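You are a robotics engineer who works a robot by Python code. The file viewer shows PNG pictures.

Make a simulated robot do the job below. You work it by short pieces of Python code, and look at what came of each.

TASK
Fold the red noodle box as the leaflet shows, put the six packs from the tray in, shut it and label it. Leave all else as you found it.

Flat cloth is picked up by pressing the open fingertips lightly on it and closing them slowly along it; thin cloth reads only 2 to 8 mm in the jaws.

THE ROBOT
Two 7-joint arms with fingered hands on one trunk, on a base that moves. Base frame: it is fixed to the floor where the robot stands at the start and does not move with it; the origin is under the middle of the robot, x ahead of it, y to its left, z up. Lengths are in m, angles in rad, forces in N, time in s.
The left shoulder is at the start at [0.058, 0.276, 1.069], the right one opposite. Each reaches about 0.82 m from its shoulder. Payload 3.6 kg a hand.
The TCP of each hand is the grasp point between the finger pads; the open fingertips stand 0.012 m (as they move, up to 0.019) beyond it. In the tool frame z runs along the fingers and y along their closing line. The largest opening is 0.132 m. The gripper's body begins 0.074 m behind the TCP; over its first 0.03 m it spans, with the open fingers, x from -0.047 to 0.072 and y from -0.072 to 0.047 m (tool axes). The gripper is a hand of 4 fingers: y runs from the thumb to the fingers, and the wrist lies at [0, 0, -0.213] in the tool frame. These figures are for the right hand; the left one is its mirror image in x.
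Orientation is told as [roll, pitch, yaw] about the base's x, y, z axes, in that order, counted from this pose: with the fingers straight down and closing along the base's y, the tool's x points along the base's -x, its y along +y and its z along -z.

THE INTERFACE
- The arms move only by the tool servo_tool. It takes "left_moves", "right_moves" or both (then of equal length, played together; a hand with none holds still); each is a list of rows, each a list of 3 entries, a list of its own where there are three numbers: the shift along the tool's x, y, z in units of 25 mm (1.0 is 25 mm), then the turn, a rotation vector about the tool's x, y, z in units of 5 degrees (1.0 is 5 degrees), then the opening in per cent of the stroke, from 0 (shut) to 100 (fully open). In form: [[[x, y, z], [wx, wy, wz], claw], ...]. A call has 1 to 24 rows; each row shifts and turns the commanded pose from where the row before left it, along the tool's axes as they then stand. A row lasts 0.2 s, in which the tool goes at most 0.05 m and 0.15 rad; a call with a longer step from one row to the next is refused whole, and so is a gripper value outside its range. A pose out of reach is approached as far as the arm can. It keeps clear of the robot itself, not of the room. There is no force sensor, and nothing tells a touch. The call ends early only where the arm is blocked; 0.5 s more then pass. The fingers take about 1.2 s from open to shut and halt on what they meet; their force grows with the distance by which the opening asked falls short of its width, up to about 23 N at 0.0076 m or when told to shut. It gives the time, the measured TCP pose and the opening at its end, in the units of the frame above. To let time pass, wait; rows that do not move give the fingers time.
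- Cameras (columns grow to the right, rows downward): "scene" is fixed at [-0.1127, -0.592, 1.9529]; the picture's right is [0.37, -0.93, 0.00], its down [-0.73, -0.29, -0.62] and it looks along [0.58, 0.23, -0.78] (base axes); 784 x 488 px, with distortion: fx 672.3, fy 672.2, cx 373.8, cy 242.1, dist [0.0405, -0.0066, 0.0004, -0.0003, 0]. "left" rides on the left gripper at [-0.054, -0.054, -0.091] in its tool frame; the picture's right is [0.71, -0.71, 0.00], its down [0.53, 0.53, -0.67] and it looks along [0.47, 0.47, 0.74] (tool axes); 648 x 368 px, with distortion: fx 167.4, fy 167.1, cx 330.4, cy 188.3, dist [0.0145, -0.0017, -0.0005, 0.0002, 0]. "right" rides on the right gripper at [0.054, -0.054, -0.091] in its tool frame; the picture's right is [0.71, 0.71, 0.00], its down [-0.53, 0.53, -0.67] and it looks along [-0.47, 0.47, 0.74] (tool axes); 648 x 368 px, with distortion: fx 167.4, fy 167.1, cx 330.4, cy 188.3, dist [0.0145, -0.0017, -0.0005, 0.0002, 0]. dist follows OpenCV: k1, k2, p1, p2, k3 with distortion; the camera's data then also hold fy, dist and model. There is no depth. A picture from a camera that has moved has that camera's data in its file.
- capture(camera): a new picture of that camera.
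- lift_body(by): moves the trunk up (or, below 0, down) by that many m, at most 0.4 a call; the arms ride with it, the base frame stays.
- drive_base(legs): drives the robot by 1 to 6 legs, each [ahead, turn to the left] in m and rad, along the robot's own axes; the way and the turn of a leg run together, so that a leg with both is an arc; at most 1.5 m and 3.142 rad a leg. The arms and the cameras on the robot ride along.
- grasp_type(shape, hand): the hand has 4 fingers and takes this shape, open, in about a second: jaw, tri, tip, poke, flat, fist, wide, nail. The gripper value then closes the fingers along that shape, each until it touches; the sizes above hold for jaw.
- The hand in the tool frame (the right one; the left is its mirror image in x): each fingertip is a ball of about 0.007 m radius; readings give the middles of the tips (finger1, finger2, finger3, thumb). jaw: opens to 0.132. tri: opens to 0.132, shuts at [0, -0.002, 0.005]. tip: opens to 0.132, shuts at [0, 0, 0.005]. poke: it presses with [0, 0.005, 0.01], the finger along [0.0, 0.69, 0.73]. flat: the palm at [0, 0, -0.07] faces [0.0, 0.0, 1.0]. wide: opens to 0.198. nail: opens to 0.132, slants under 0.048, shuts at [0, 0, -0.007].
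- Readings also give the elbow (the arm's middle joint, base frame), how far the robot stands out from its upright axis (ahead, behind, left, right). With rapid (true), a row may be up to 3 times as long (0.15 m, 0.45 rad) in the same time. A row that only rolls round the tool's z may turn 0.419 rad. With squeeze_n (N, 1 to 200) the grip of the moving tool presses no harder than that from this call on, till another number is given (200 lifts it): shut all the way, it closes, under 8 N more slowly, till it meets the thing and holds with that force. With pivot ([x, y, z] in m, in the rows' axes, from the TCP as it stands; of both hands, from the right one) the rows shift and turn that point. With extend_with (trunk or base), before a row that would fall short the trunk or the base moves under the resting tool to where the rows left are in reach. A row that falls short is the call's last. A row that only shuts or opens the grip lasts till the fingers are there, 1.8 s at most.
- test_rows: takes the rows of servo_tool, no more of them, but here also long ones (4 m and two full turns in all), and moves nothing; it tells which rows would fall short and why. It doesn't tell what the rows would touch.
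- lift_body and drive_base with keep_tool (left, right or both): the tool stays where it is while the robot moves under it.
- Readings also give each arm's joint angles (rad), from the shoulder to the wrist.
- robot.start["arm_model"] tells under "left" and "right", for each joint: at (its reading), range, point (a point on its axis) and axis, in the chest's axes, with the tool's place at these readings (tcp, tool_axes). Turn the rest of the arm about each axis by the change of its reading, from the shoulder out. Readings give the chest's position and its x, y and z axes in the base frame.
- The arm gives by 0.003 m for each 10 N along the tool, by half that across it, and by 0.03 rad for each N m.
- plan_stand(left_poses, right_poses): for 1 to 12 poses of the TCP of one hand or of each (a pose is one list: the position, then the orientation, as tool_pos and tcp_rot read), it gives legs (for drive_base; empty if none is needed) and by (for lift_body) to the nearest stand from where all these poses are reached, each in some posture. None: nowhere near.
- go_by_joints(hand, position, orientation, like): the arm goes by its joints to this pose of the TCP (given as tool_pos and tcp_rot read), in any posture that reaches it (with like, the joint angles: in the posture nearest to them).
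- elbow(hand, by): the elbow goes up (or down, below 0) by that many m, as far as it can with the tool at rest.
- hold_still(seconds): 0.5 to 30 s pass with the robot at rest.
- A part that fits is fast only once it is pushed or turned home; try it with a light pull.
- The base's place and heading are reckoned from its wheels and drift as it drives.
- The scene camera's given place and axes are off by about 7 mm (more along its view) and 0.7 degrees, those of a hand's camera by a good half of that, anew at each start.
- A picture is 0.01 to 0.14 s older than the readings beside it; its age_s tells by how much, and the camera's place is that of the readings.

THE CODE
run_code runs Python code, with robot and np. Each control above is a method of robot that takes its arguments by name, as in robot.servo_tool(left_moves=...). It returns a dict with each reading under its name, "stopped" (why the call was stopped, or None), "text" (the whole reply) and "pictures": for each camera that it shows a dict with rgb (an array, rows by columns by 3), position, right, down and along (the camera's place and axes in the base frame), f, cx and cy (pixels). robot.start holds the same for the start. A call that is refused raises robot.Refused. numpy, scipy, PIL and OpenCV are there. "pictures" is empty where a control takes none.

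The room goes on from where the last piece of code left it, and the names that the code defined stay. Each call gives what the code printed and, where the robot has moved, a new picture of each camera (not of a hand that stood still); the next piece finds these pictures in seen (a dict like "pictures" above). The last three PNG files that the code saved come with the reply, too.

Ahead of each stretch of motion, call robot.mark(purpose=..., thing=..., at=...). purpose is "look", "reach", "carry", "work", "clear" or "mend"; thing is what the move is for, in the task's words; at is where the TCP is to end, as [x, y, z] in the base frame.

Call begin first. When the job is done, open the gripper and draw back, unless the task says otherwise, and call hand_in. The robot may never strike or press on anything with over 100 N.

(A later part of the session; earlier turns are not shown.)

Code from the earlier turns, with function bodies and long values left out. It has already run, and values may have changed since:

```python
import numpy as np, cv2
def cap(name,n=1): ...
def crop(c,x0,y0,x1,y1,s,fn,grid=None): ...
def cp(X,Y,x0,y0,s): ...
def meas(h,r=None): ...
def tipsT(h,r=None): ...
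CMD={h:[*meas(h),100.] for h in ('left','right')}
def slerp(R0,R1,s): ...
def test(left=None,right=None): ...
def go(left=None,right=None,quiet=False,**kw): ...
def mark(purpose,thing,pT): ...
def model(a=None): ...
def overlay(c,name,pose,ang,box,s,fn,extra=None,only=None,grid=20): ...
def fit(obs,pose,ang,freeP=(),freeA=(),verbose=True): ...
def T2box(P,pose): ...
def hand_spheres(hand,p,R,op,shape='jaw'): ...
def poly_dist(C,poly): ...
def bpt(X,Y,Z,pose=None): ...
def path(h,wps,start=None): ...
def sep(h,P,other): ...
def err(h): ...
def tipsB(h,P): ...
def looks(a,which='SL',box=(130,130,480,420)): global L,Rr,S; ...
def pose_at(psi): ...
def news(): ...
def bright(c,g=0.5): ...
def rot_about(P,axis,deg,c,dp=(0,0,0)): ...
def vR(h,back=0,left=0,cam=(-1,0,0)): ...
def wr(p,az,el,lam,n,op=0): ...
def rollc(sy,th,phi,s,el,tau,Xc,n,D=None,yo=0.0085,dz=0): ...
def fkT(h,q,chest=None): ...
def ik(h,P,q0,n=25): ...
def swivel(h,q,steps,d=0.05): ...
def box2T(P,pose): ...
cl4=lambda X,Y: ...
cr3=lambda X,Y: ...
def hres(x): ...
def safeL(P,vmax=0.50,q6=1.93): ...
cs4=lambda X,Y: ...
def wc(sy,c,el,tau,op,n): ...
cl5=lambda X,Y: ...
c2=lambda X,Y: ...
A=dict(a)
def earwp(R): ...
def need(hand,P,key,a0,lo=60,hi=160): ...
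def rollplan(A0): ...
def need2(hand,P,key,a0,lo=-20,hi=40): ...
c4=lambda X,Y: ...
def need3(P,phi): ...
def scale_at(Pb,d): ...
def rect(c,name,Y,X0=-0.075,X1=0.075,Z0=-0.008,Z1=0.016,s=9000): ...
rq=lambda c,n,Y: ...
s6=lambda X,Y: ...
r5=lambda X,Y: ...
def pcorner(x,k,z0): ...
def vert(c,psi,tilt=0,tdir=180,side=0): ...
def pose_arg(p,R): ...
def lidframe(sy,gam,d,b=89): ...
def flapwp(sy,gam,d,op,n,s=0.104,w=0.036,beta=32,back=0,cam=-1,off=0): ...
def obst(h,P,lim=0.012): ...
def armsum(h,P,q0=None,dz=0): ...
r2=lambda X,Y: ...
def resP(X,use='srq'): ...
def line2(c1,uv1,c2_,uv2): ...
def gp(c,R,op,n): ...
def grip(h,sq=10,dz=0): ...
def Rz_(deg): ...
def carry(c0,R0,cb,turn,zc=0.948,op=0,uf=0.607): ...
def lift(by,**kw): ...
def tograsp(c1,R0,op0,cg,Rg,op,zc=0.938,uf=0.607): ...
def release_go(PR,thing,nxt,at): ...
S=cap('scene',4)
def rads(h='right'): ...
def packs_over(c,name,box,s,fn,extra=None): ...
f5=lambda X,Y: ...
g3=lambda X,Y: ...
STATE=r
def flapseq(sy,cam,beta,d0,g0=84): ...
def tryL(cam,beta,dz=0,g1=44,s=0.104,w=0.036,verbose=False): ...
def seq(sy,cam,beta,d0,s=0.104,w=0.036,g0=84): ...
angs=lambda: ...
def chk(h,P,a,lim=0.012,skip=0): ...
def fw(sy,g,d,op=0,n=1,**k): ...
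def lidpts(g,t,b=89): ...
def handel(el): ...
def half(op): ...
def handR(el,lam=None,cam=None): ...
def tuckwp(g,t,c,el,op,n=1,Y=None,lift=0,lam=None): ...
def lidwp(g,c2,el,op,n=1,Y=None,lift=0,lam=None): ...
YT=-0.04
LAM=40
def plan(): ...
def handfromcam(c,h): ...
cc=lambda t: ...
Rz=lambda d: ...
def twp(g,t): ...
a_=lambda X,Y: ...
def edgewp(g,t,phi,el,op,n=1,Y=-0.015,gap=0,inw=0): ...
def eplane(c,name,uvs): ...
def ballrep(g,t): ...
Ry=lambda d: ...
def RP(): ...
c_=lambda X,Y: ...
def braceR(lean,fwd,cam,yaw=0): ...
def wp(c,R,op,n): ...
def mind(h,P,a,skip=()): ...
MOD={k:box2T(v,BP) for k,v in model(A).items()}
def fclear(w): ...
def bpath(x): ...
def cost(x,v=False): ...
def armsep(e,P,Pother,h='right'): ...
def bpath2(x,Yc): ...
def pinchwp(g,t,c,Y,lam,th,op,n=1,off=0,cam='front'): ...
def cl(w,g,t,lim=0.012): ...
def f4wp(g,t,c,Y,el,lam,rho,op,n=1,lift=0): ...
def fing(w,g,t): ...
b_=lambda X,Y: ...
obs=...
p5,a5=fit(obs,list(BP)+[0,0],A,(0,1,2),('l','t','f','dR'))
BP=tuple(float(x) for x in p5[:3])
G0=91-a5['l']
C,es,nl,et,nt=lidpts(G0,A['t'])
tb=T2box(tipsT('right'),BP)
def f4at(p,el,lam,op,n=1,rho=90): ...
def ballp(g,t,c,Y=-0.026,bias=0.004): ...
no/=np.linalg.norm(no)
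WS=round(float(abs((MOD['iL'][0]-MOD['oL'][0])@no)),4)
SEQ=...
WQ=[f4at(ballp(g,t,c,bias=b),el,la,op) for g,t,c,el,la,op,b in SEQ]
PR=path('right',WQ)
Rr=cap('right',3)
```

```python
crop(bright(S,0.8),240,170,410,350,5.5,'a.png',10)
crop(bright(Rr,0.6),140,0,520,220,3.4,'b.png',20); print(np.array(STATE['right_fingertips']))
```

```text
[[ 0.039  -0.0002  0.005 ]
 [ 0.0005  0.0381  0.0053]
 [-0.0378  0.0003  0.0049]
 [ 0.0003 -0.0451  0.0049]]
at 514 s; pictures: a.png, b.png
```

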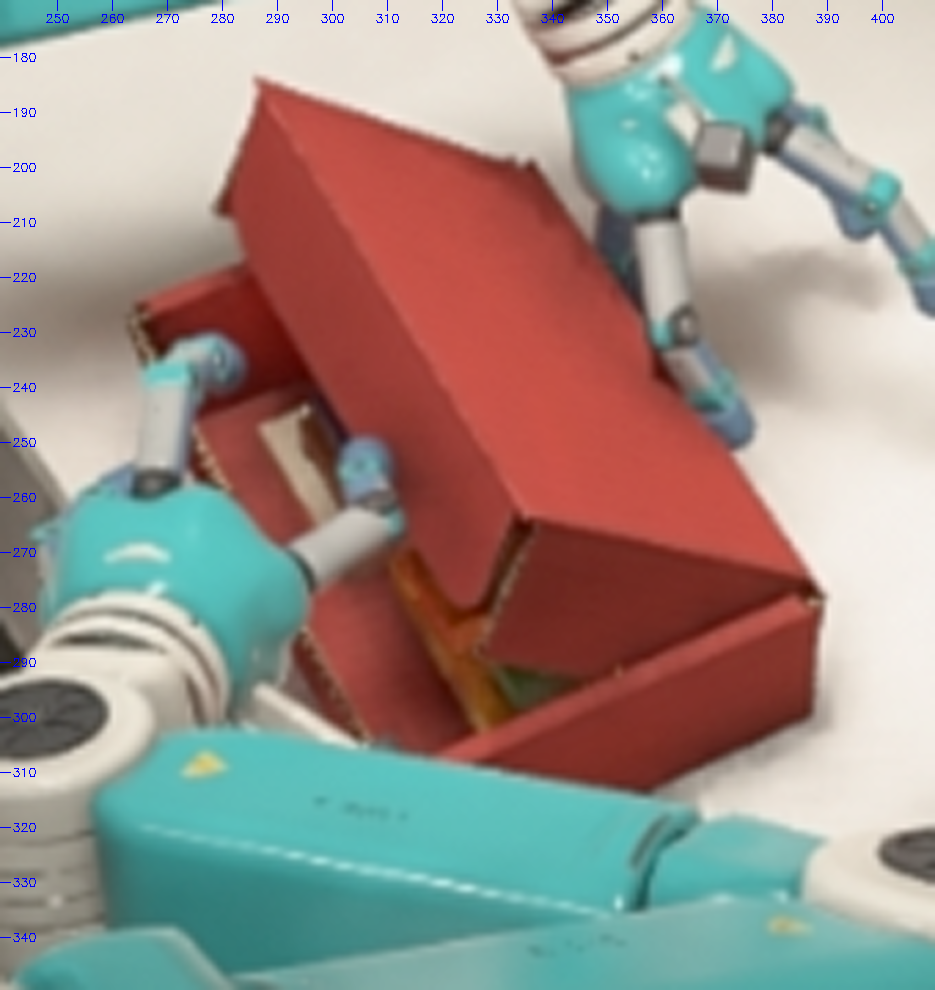

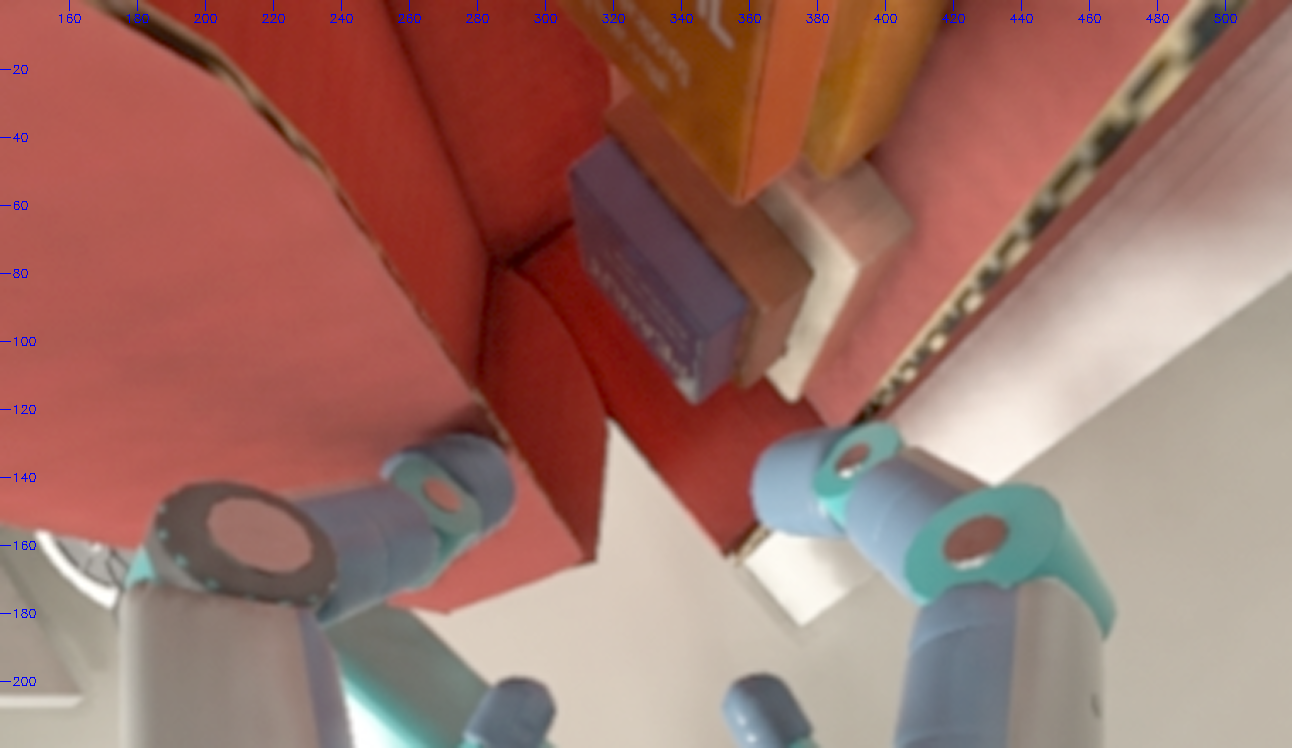

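```python
print(YT,LAM)
S=cap('scene',3); Rr=cap('right',3); L=cap('left',3)
crop(S,240,170,430,330,5.5,'a.png'); crop(Rr,140,0,500,300,3.4,'b.png'); crop(L,100,0,560,368,2.5,'c.png')
```

```text
-0.04 40
at 514 s; pictures: a.png, b.png, c.png
```

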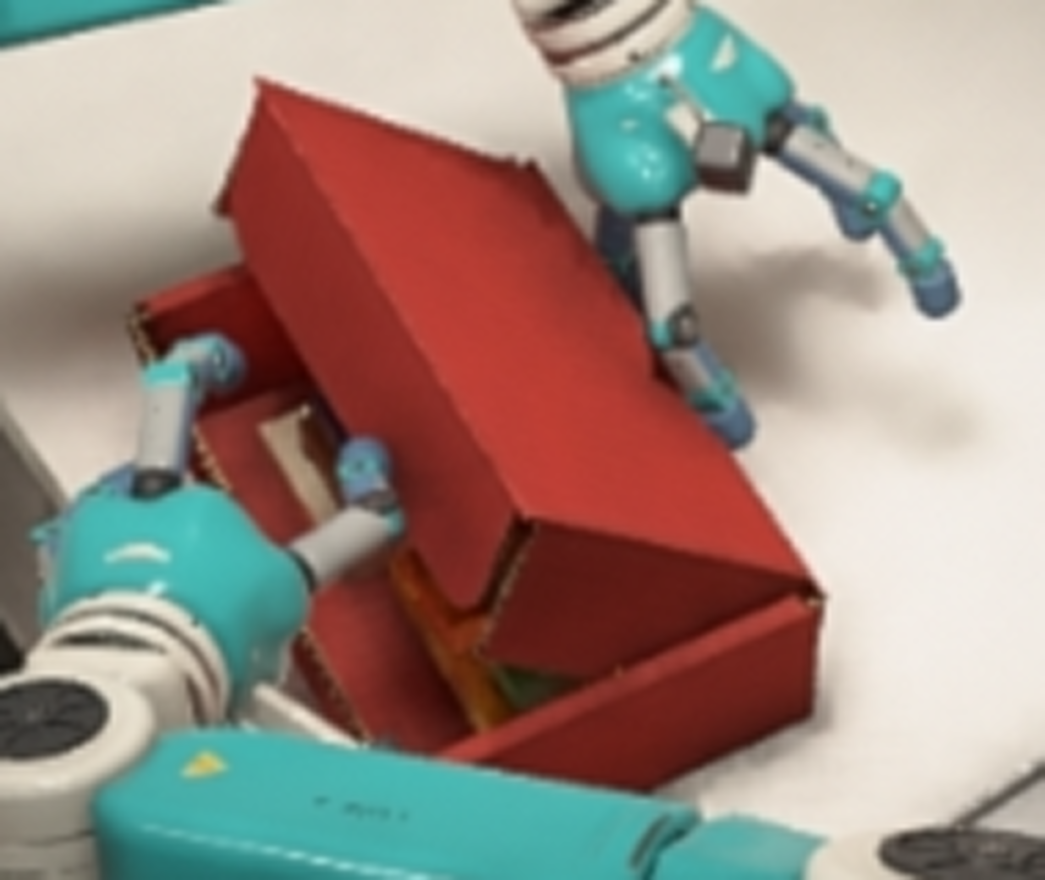

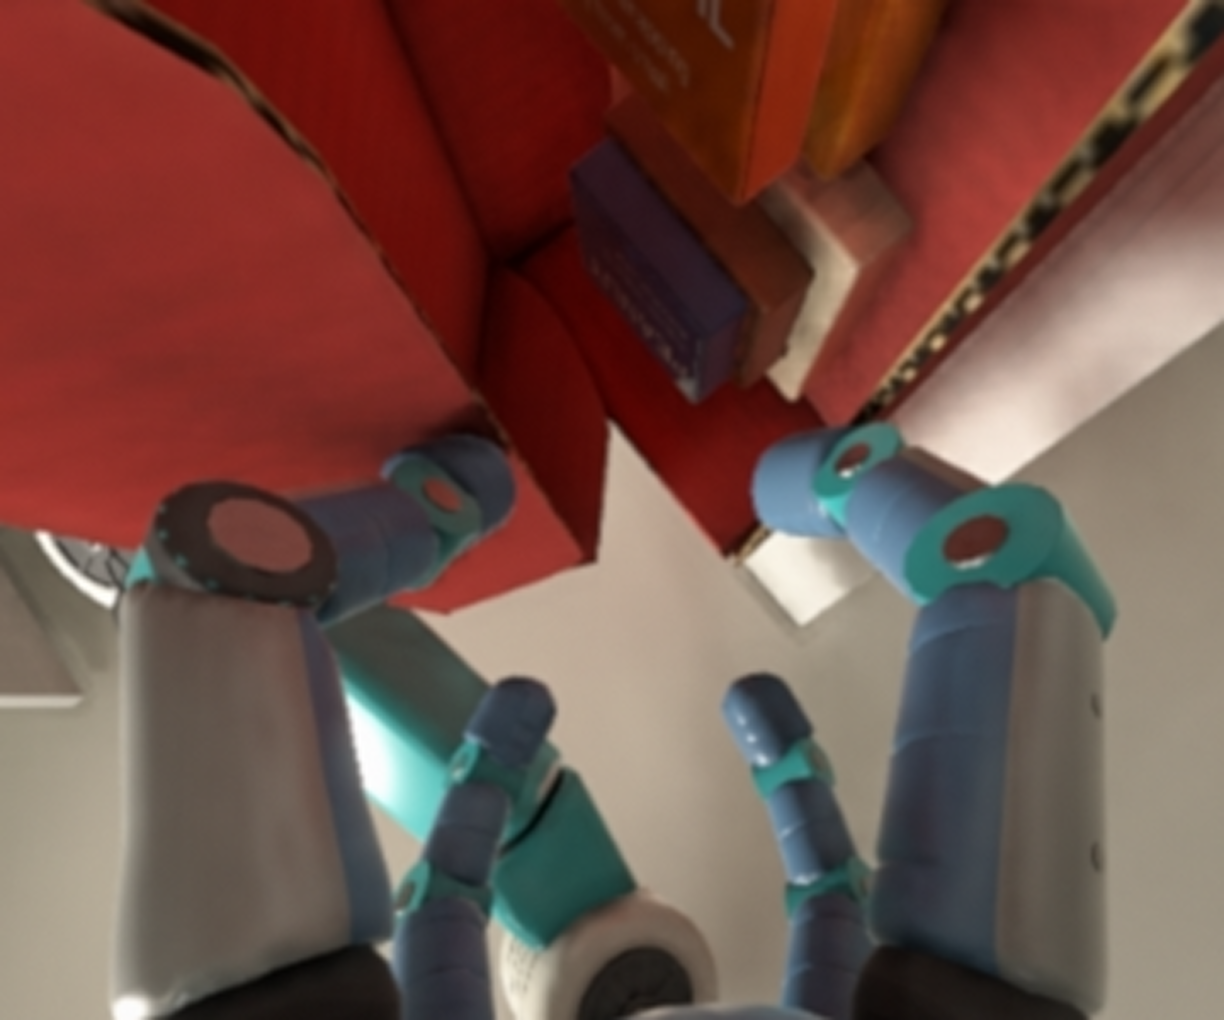

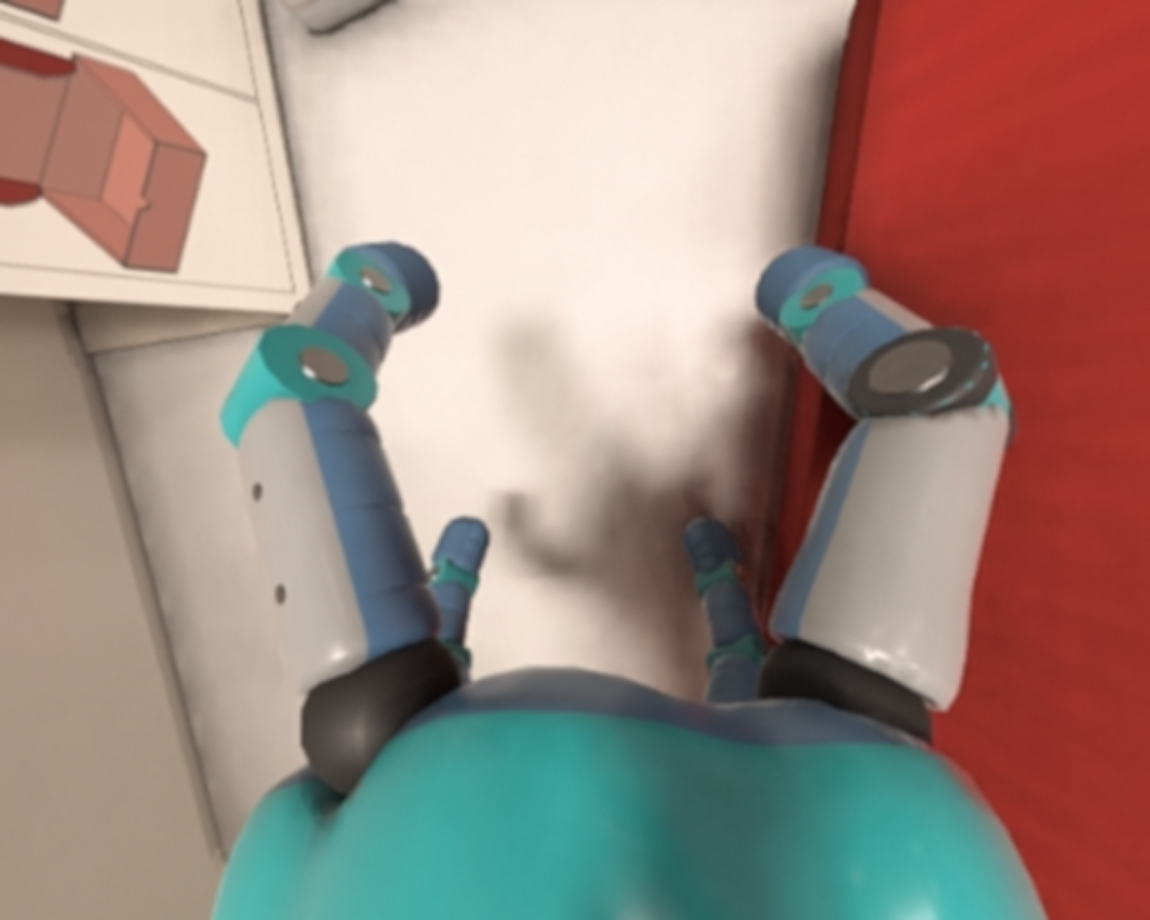

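```python
sa=lambda X,Y: cp(X,Y,240,170,5.5); rb=lambda X,Y: cp(X,Y,140,0,3.4)
obs=[(S,'scene','b',0,sa(810,713)),(S,'scene','b',1,sa(823,597)),(S,'scene','b',2,sa(532,163)),(S,'scene','l',2,sa(258,79)),(S,'scene','l',1,sa(527,518)),
 (S,'scene','t',('e',3),sa(300,362)),(S,'scene','t',('e',3),sa(440,578)),(S,'scene','dR',4,sa(478,655)),(S,'scene','f',5,sa(130,318)),
 (Rr,'right','l',2,rb(447,612)),(Rr,'right','t',('e',3),rb(400,283)),(Rr,'right','t',('e',3),rb(470,385)),(Rr,'right','dL',4,rb(594,560)),(Rr,'right','b',2,rb(497,258))]
p5,A2=fit(obs,list(BP)+[0,0],dict(A,l=45,t=110),(0,1,2),('l','t','b','f','dR','dL'))
p5b,A3=fit(obs[:9],list(BP)+[0,0],dict(A,l=45,t=110),(0,1,2),('l','t','b'))
g=91-A2['l']; print(g); ballrep(g,A2['t'])
overlay(S,'scene',p5,A2,(240,170,430,330),5.5,'s.png',extra=tipsT('right')); overlay(Rr,'right',p5,A2,(140,0,500,300),3.4,'r.png',extra=tipsT('right'))
print(T2box(tipsT('right'),BP).round(4)); print(T2box(tipsT('left'),BP).round(4))
```

```text
pose [ 0.6113  0.1619 -6.3604  0.      0.    ] {'l': 46.4, 't': 114.3, 'b': 87.5, 'f': 87.5, 'dR': 88.4, 'dL': 93.5} res 1.8
pose [ 0.6112  0.163  -6.3792  0.      0.    ] {'l': 48.7, 't': 114.2, 'b': 86.1} res 1.4
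44.64339627452583
ball c,n 0.0494 0.0035 [-0.0466 -0.0296  0.1259] back ball s,n 0.0253 -0.0561
[[-0.0859 -0.0265  0.0817]
 [-0.1167  0.0107  0.1065]
 [-0.0835  0.0106  0.1489]
 [-0.0466 -0.0296  0.1259]]
[[ 0.1717 -0.0267  0.089 ]
 [ 0.1827  0.0469  0.048 ]
 [ 0.1006  0.0459  0.021 ]
 [ 0.0902 -0.0289  0.0625]]
at 514 s; pictures: s.png, r.png
```

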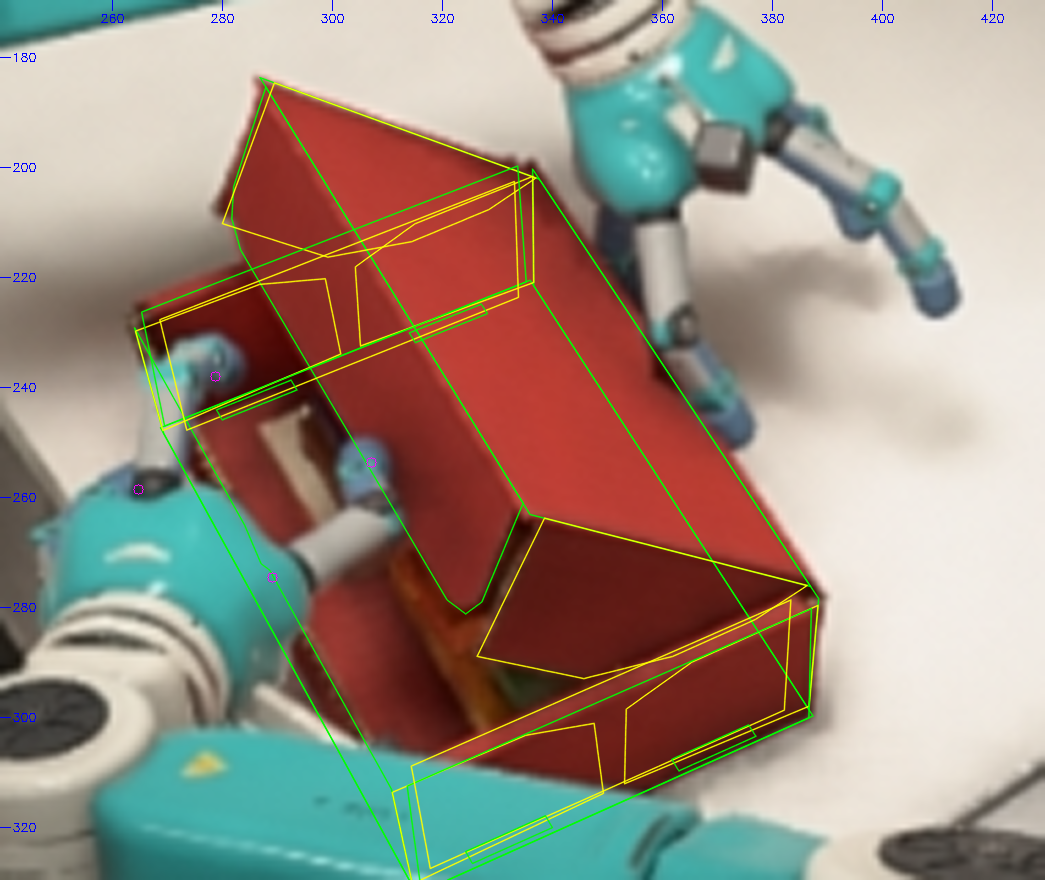

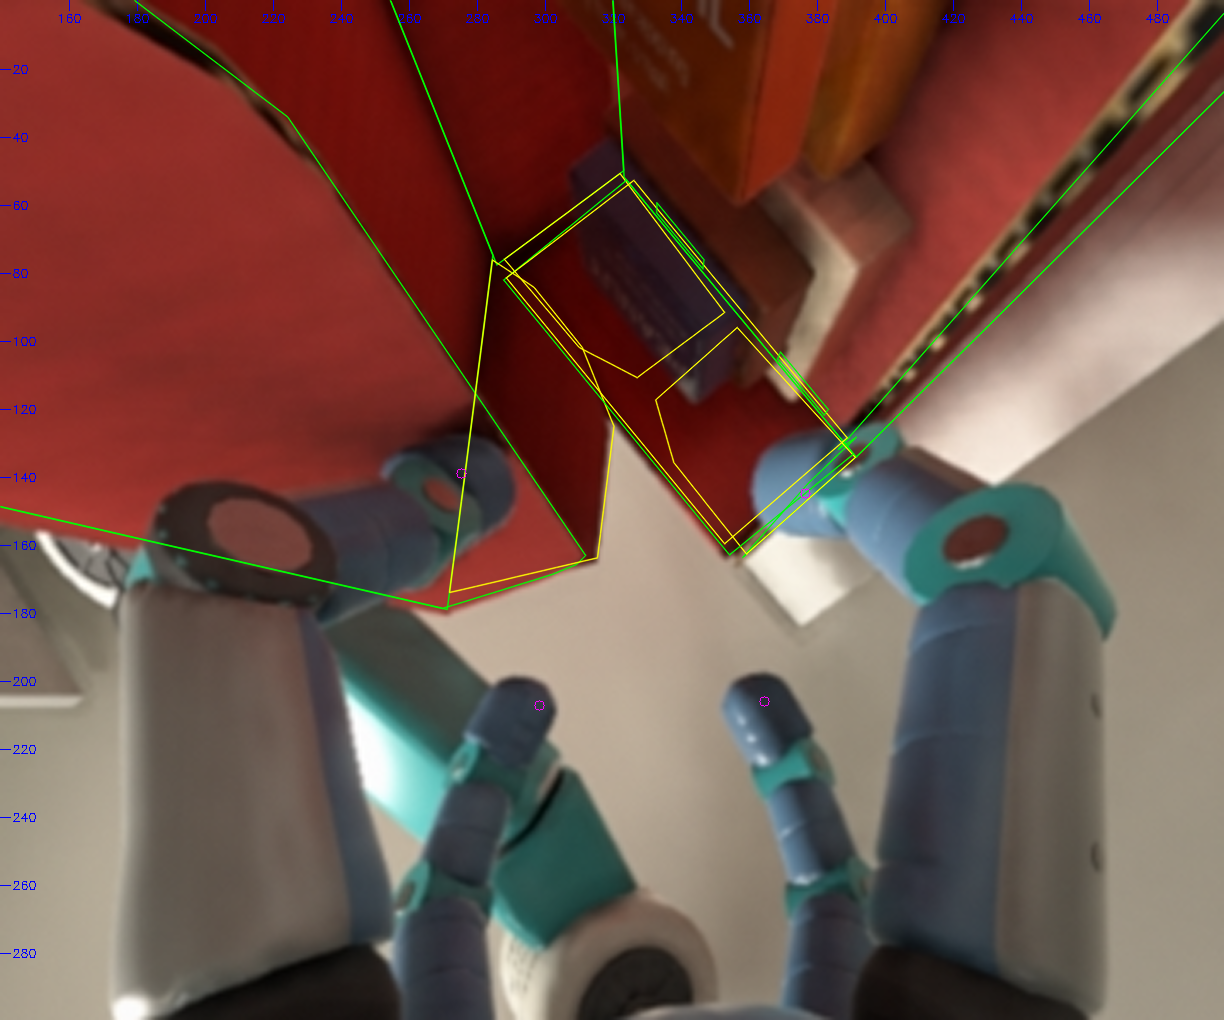

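```python
BP=tuple(float(x) for x in p5[:3]); A=dict(A,f=87.5,dR=88,dL=90)
def lidpts(g,t,b=88):
    H,es,_,_=lidframe(1,g,90,b); C=H+0.148*es; a=np.radians(g-t); gg=np.radians(g)
    return C,es,np.array([np.sin(gg),0,np.cos(gg)]),np.array([-np.cos(a),0,np.sin(a)]),np.array([np.sin(a),0,np.cos(a)])
ballrep(46,114.3)
print('cmd balls',tipsB('right',CMD['right']).round(4))
print('C model',model(A2)['l'][1].round(4),'tip',model(A2)['t'][3].round(4),'C lidpts',lidpts(46,114.3)[0].round(4))
p0=tipsB('right',CMD['right'])[3]
p1=ballp(42,100,0.042,Y=-0.028,bias=0.003); print(p0,p1)
W=[]
N=18
for i in range(1,N+1):
    s=i/N; sp=min(1,i/5)
    W.append(f4at(p0+(p1-p0)*sp,39+(30-39)*s,47+(45-47)*s,48+(64-48)*min(1,s*1.3),1,rho=90*(1-s)))
for w in W[::2]+[W[-1]]: print(fing(w,43,101),cl(w,43,101,0.02))
P=path('right',W); armsum('right',P)
```

```text
ball c,n 0.0526 0.0036 [-0.0453 -0.0296  0.1259] back ball s,n 0.0236 -0.0598
cmd balls [[-0.0857 -0.0256  0.0818]
 [-0.1165  0.012   0.1069]
 [-0.082   0.0117  0.1494]
 [-0.0513 -0.0259  0.1243]]
C model [-0.0214 -0.107   0.1737] tip [-0.0444 -0.086   0.1161] C lidpts [-0.0225  0.      0.1734]
[-0.05132537 -0.02593415  0.12426495] [-0.05487195 -0.028       0.13222721]
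({'f1': 33, 'f2': 48, 'f3': 29, 'f4': -8, 'cam': 34, 'body': 45}, [(0.103, 0.008), (0.094, 0.048), (0.039, 0.038), (0.048, -0.002)]) {'f': 'f1 13'}
({'f1': 34, 'f2': 50, 'f3': 31, 'f4': -8, 'cam': 41, 'body': 51}, [(0.101, 0.017), (0.082, 0.056), (0.028, 0.04), (0.046, 0.001)]) {}
({'f1': 35, 'f2': 55, 'f3': 32, 'f4': -5, 'cam': 48, 'body': 57}, [(0.097, 0.027), (0.069, 0.064), (0.016, 0.041), (0.045, 0.004)]) {}
({'f1': 36, 'f2': 58, 'f3': 29, 'f4': -5, 'cam': 54, 'body': 59}, [(0.094, 0.033), (0.056, 0.067), (0.007, 0.039), (0.045, 0.004)]) {}
({'f1': 37, 'f2': 60, 'f3': 25, 'f4': -5, 'cam': 60, 'body': 60}, [(0.089, 0.039), (0.042, 0.069), (-0.002, 0.035), (0.045, 0.004)]) {}
({'f1': 39, 'f2': 61, 'f3': 23, 'f4': -5, 'cam': 66, 'body': 62}, [(0.082, 0.044), (0.026, 0.07), (-0.011, 0.03), (0.045, 0.004)]) {}
({'f1': 41, 'f2': 60, 'f3': 21, 'f4': -5, 'cam': 71, 'body': 61}, [(0.073, 0.049), (0.011, 0.069), (-0.018, 0.024), (0.045, 0.004)]) {}
({'f1': 42, 'f2': 56, 'f3': 20, 'f4': -5, 'cam': 76, 'body': 59}, [(0.063, 0.052), (-0.004, 0.065), (-0.023, 0.017), (0.045, 0.004)]) {'l': 'f3 20'}
({'f1': 44, 'f2': 52, 'f3': 18, 'f4': -5, 'cam': 81, 'body': 57}, [(0.052, 0.053), (-0.017, 0.059), (-0.025, 0.01), (0.045, 0.004)]) {'l': 'f3 18'}
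({'f1': 44, 'f2': 51, 'f3': 18, 'f4': -5, 'cam': 83, 'body': 56}, [(0.046, 0.053), (-0.023, 0.056), (-0.025, 0.006), (0.045, 0.004)]) {'l': 'f3 18'}
right 18 q min [ 0.56  0.42 -1.77  2.16 -0.38 -1.34 -0.1 ] max [ 1.    0.44 -1.28  2.22 -0.35 -1.23  0.7 ] elbow v -0.252 -0.218 cab 0.256 end [ 0.56  0.42 -1.28  2.22 -0.38 -1.23  0.7 ] [ 0.45 -0.25  1.03]
at 514 s; pictures: none, as the robot has not moved
```

```python
print(STATE['text'][:1800]); print(CMD['right'][2])
p,R=meas('right',STATE); Rbx=Rz(BP[2]).T@R
C,es,nl,et,nt=lidpts(46,114.3); print('nt in tool',(Rbx.T@nt).round(2),'et in tool',(Rbx.T@et).round(2))
crop(Rr,150,100,330,220,6,'a.png'); crop(Rr,330,100,510,220,6,'b.png')
```

```text
clock: 513.6
left_tool_pos: [0.7083, -0.2874, 0.902]
left_tcp_rot: [-0.149, -0.585, -1.507]
left_opening: 0.1066
left_shape: jaw
left_fingertips: [[-0.0609, -0.0002, 0.0053], [-0.001, 0.06, 0.0059], [0.0614, 0.0001, 0.0058], [0.0001, -0.0605, 0.0056]]
left_joint angles: [0.848, 0.026, -0.384, 0.913, 0.834, -1.236, 0.911]
left_elbow: [0.559, 0.0612, 1.0861]
right_tool_pos: [0.525, -0.1598, 0.9602]
right_tcp_rot: [-0.494, -1.067, 0.779]
right_opening: 0.0695
right_shape: jaw
right_fingertips: [[0.039, -0.0002, 0.005], [0.0005, 0.0381, 0.0053], [-0.0378, 0.0003, 0.0049], [0.0003, -0.0451, 0.0049]]
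right_joint angles: [1.021, 0.442, -1.799, 2.152, -0.354, -1.333, -0.141]
right_elbow: [0.3315, -0.4812, 1.1296]
right joints allow a turn about the tool's z of: [4.014, -2.094]
trunk travel left (down, up): [-0.555, 0.121]
robot x, y, heading: [0.2095, -0.0378, -0.443]
stands out: [0.63, 0.259, 0.348, 0.415]
chest position: [0.2067, -0.0437, 1.2764]
chest axes: [[0.9052, -0.4249, -0.0047], [0.4249, 0.9052, 0.0], [0.0042, -0.002, 1.0]]
48.0
nt in tool [-0.28  0.7  -0.66] et in tool [0.83 0.52 0.2 ]
at 514 s; pictures: a.png, b.png
```

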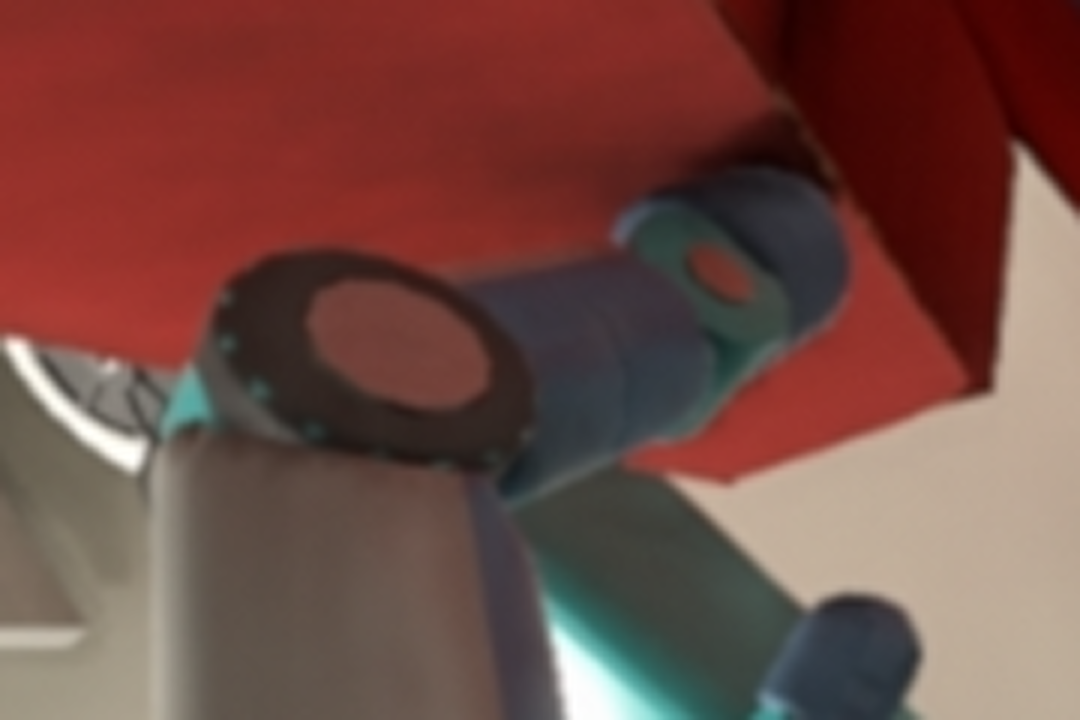

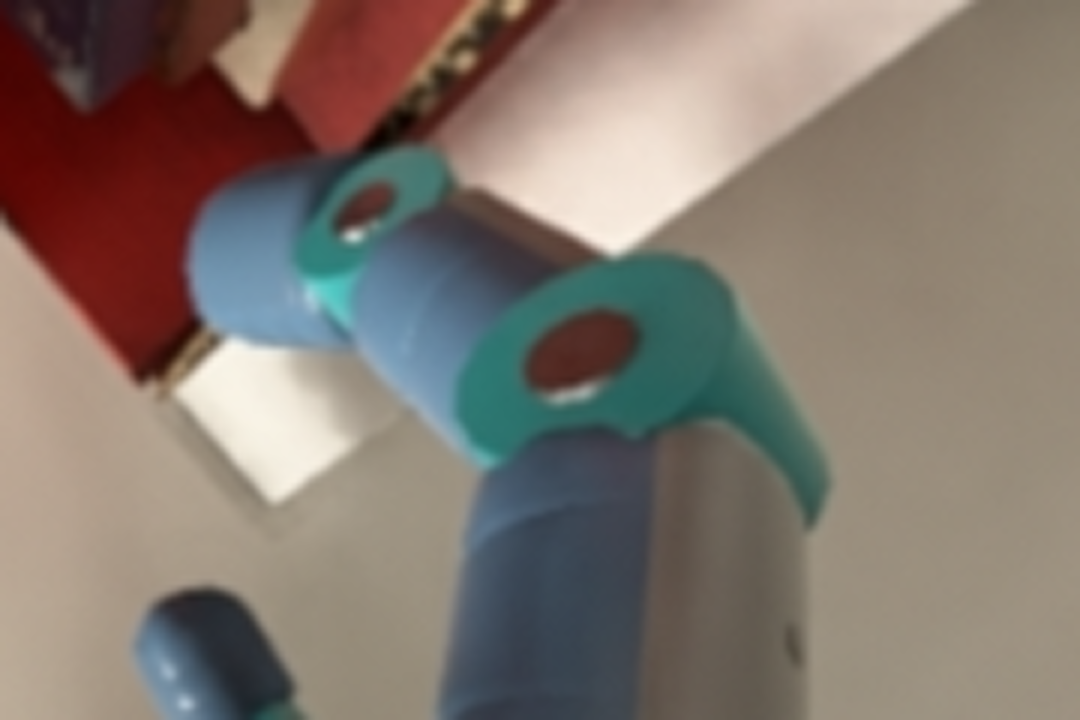

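```python
c0=CMD['right']; w0=(c0[0],c0[1],58.,1)
p0=tipsB('right',w0)[3]; print(p0.round(4))
p1=ballp(43,102,0.045,Y=-0.029,bias=0.004); print(p1.round(4))
W=[w0]; N=16
for i in range(1,N+1):
    s=i/N; sp=min(1,i/5)
    W.append(f4at(p0+(p1-p0)*sp,39+(36-39)*s,47+(45-47)*s,58+4*min(1,s*2),1,rho=90*(1-s)))
for w in W[::2]: print(fing(w,44,103),cl(w,44,103,0.02))
P=path('right',W); armsum('right',P); test(None,P)
print([sep('right',p,CMD['left']) for p in P[::4]])
```

```text
[-0.0458 -0.0292  0.1257]
[-0.0532 -0.029   0.1306]
({'f1': 40, 'f2': 55, 'f3': 31, 'f4': -8, 'cam': 34, 'body': 44}, [(0.111, 0.003), (0.105, 0.049), (0.041, 0.04), (0.048, -0.006)]) {'f': 'f1 4'}
({'f1': 41, 'f2': 57, 'f3': 33, 'f4': -8, 'cam': 40, 'body': 51}, [(0.11, 0.015), (0.091, 0.06), (0.029, 0.042), (0.048, -0.002)]) {'f': 'f1 15'}
({'f1': 42, 'f2': 60, 'f3': 33, 'f4': -8, 'cam': 48, 'body': 57}, [(0.106, 0.027), (0.075, 0.068), (0.017, 0.042), (0.048, 0.001)]) {}
({'f1': 43, 'f2': 62, 'f3': 29, 'f4': -6, 'cam': 56, 'body': 60}, [(0.099, 0.036), (0.058, 0.072), (0.006, 0.038), (0.048, 0.003)]) {}
({'f1': 42, 'f2': 62, 'f3': 23, 'f4': -6, 'cam': 63, 'body': 61}, [(0.091, 0.043), (0.04, 0.072), (-0.004, 0.032), (0.048, 0.003)]) {}
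({'f1': 41, 'f2': 59, 'f3': 17, 'f4': -6, 'cam': 69, 'body': 60}, [(0.081, 0.047), (0.022, 0.068), (-0.011, 0.024), (0.048, 0.003)]) {'l': 'f3 17'}
({'f1': 41, 'f2': 53, 'f3': 14, 'f4': -6, 'cam': 74, 'body': 57}, [(0.069, 0.05), (0.005, 0.062), (-0.017, 0.015), (0.048, 0.003)]) {'l': 'f3 14'}
({'f1': 42, 'f2': 46, 'f3': 12, 'f4': -6, 'cam': 80, 'body': 54}, [(0.056, 0.051), (-0.011, 0.054), (-0.02, 0.006), (0.048, 0.003)]) {'l': 'f3 12'}
({'f1': 41, 'f2': 42, 'f3': 12, 'f4': -6, 'cam': 84, 'body': 49}, [(0.043, 0.051), (-0.024, 0.045), (-0.02, -0.003), (0.048, 0.003)]) {'l': 'f3 12'}
right 17 q min [ 0.57  0.43 -1.8   2.15 -0.35 -1.33 -0.14] max [ 1.02  0.44 -1.22  2.23 -0.24 -1.22  0.7 ] elbow v -0.255 -0.215 cab 0.252 end [ 0.57  0.43 -1.22  2.23 -0.24 -1.22  0.7 ] [ 0.46 -0.26  1.04]
right 17 every row is in reach
right 
[0.116, 0.123, 0.114, 0.103, 0.086]
at 514 s; pictures: scene
```

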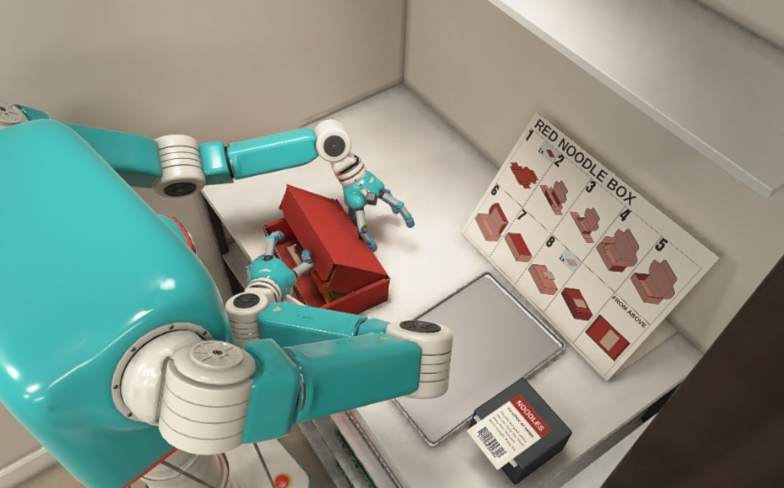

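```python
W2=[]
for i,w in enumerate(W[1:]): W2.append((w[0],w[1],min(w[2],48+(i+1)*3.0),1))
P=path('right',W2); print(len(P),[round(p[2]) for p in P])
mark('work','lid of the noodle box',P[-1][0])
r=go(None,P[:9])
ballrep(44,103); print(STATE['right_fingertips'])
A=dict(A,b=88,l=92-44,t=103)
S=cap('scene',3); Rr=cap('right',3)
overlay(S,'scene',BP,A,(240,170,430,330),5.5,'s.png',extra=tipsT('right')); overlay(Rr,'right',BP,A,(140,0,500,300),3.4,'r.png',extra=tipsT('right'))
```

```text
16 [51, 54, 57, 60, 60, 61, 62, 62, 62, 62, 62, 62, 62, 62, 62, 62]
left p [0.7479 0.1573 0.9016] z [ 0.22 -0.52 -0.82] y [ 0.83  0.54 -0.12] open 0.1058 elb [0.427 0.36  1.087] q [ 0.85  0.02 -0.39  0.91  0.83 -1.23  0.91]
right p [0.5322 0.1728 0.9997] z [ 0.63  0.65 -0.42] y [-0.43  0.75  0.51] open 0.0795 elb [ 0.502 -0.237  1.077] q [ 0.78  0.44 -1.48  2.21 -0.28 -1.3   0.33]
chest [0.195 0.081 1.277] t 516.6
right joints allow a turn about the tool's z of [2.793, -2.967]
 err right [0.8 1.3 0.2] [-0.2  0.1 -0. ]
ball c,n 0.0466 0.0041 [-0.0537 -0.0263  0.1319] back ball s,n 0.0282 0.0008
[[0.048, -0.0005, 0.0045], [-0.0011, 0.0465, 0.0053], [-0.0467, -0.0002, 0.0054], [0.0, -0.0459, 0.005]]
at 517 s; pictures: scene, right, s.png, r.png
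```

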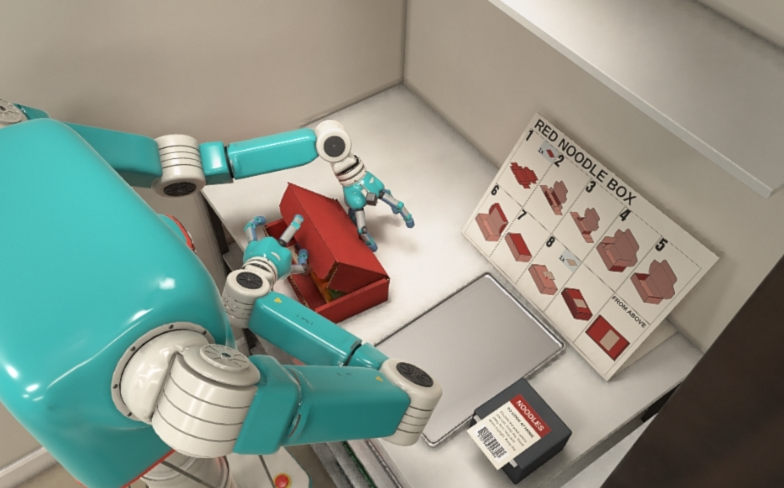

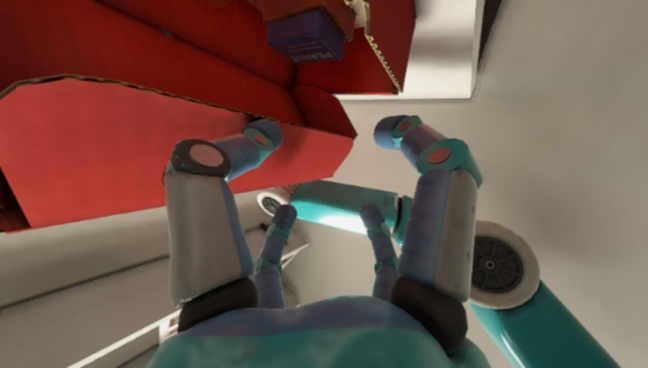

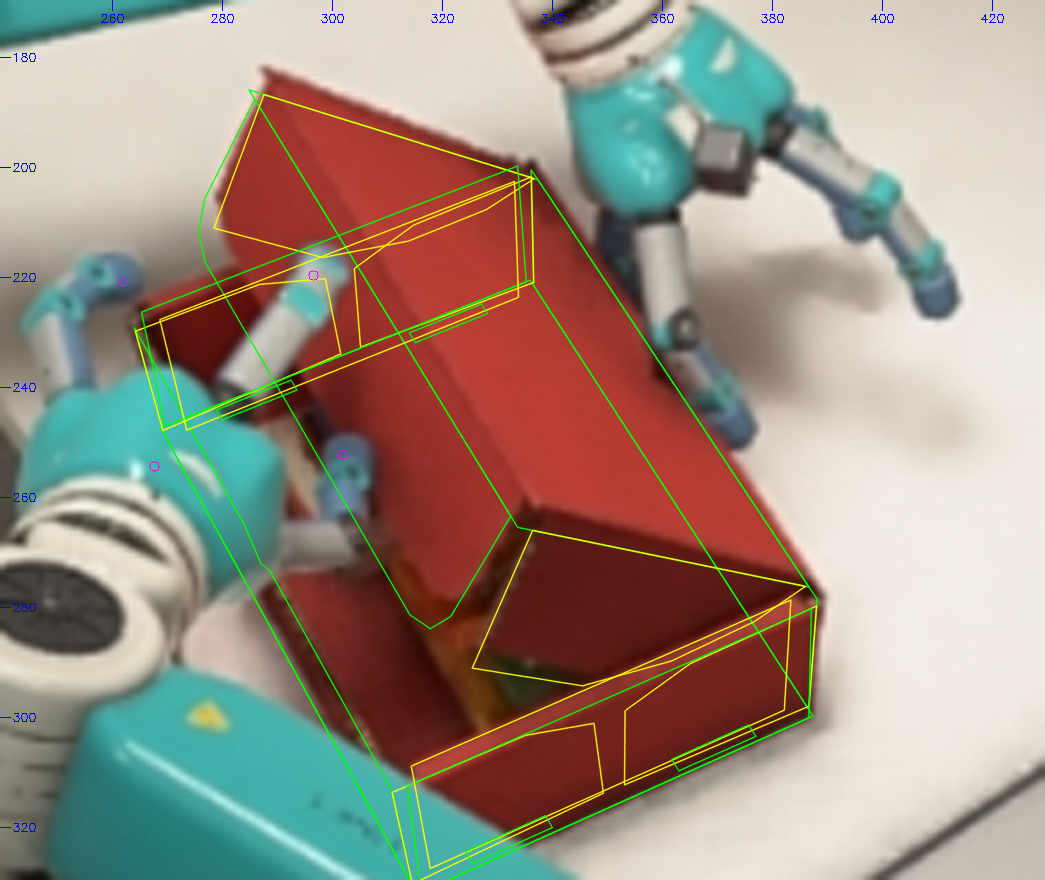

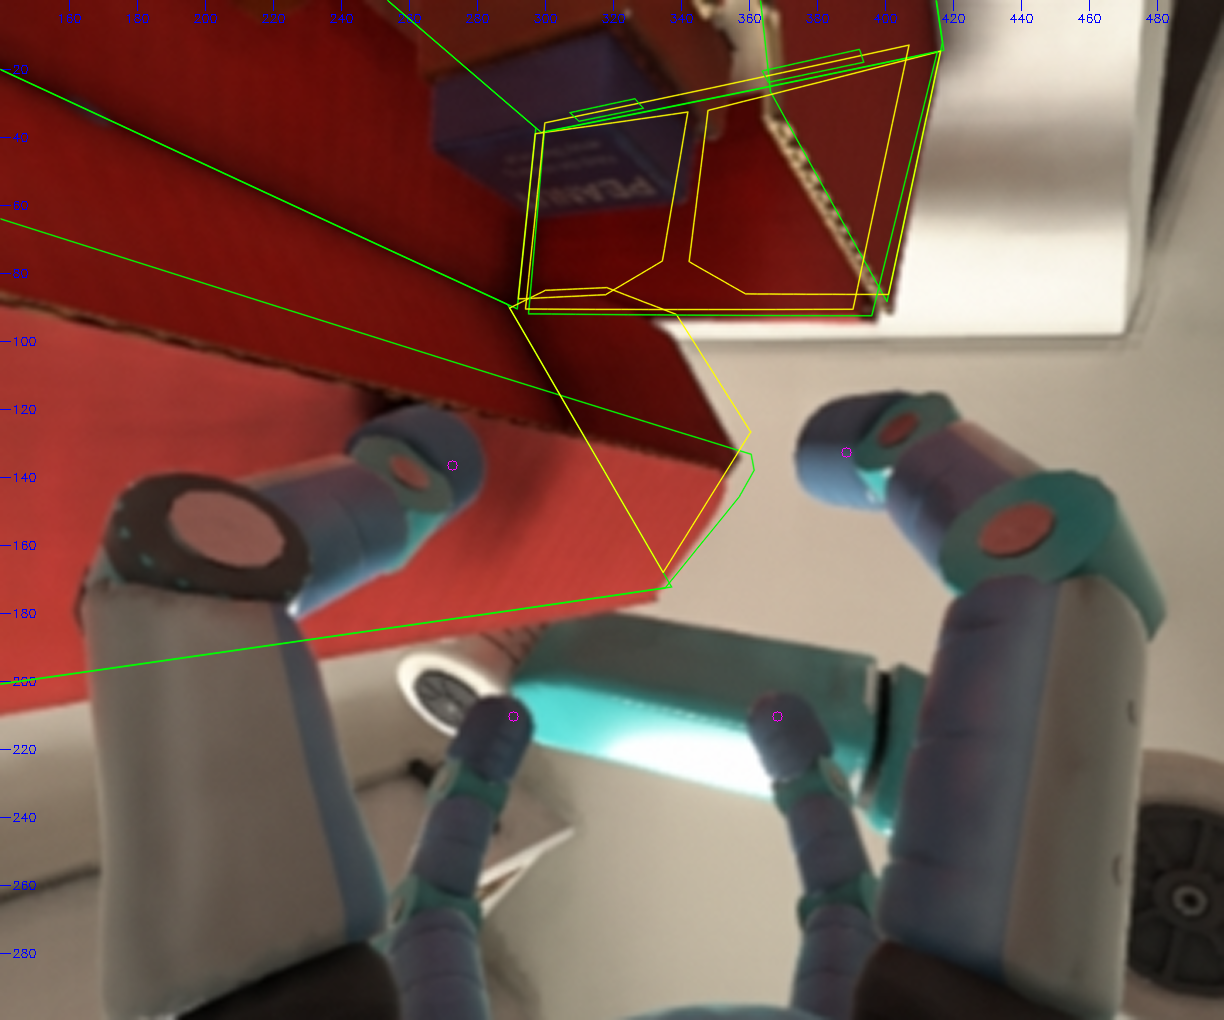

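```python
obs=[(S,'scene','b',0,sa(810,713)),(S,'scene','b',1,sa(823,597)),(S,'scene','b',2,sa(532,163)),(S,'scene','l',2,sa(265,68)),(S,'scene','l',1,sa(537,505)),
 (S,'scene','t',('e',3),sa(240,270)),(S,'scene','t',('e',3),sa(425,585)),(S,'scene','f',5,sa(130,318)),
 (Rr,'right','l',2,rb(657,600)),(Rr,'right','l',('e',1),rb(0,715)),(Rr,'right','t',('e',3),rb(0,297)),(Rr,'right','t',('e',3),rb(600,445))]
p5,A2=fit(obs,list(BP)+[0,0],dict(A,l=45,t=110),(0,1,2),('l','t','b'))
g=180-A2['b']-A2['l']; print(g)
def ballfit(p5,A2,h='right'):
    M=model(A2); C=(M['l'][1]+M['l'][2])/2; H=(M['l'][0]+M['l'][3])/2; es=(C-H)/np.linalg.norm(C-H); nl=np.array([es[2],0,-es[0]])
    et=(M['t'][3]+M['t'][4])/2-C; et/=np.linalg.norm(et); nt=np.array([et[2],0,-et[0]]); tb=T2box(tipsT(h),p5)
    print('gamma',round(np.degrees(np.arctan2(es[2],-es[0])),1),'f4 c,n',round((tb[3]-C)@et,4),round((tb[3]-C)@nt,4),'f3 s,n',round((tb[2]-C)@es,4),round((tb[2]-C)@nl,4),'tip',((M['t'][3]+M['t'][4])/2).round(4))
ballfit(p5,A2)
Cs,rad,nm=hand_spheres('right',*meas('right',STATE),62); d=poly_dist(Cs,box2T(model(A2)['t'],p5))-rad-0.001
print([(round(x*1000,1)) for x,n in zip(d,nm) if n=='f4'])
crop(Rr,150,80,330,200,6,'a.png'); crop(S,280,225,340,285,14,'b.png')
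```

```text
pose [ 0.6115  0.1627 -6.4499  0.      0.    ] {'l': 44.2, 't': 108.3, 'b': 88.1} res 1.5
47.75450376655426
gamma 47.8 f4 c,n 0.0559 0.0082 f3 s,n 0.0281 -0.0109 tip [-0.0496  0.      0.1226]
[np.float64(62.6), np.float64(48.5), np.float64(34.4), np.float64(20.4), np.float64(15.7), np.float64(11.1), np.float64(6.4), np.float64(5.0), np.float64(1.7), np.float64(-1.7)]
at 517 s; pictures: a.png, b.png
```

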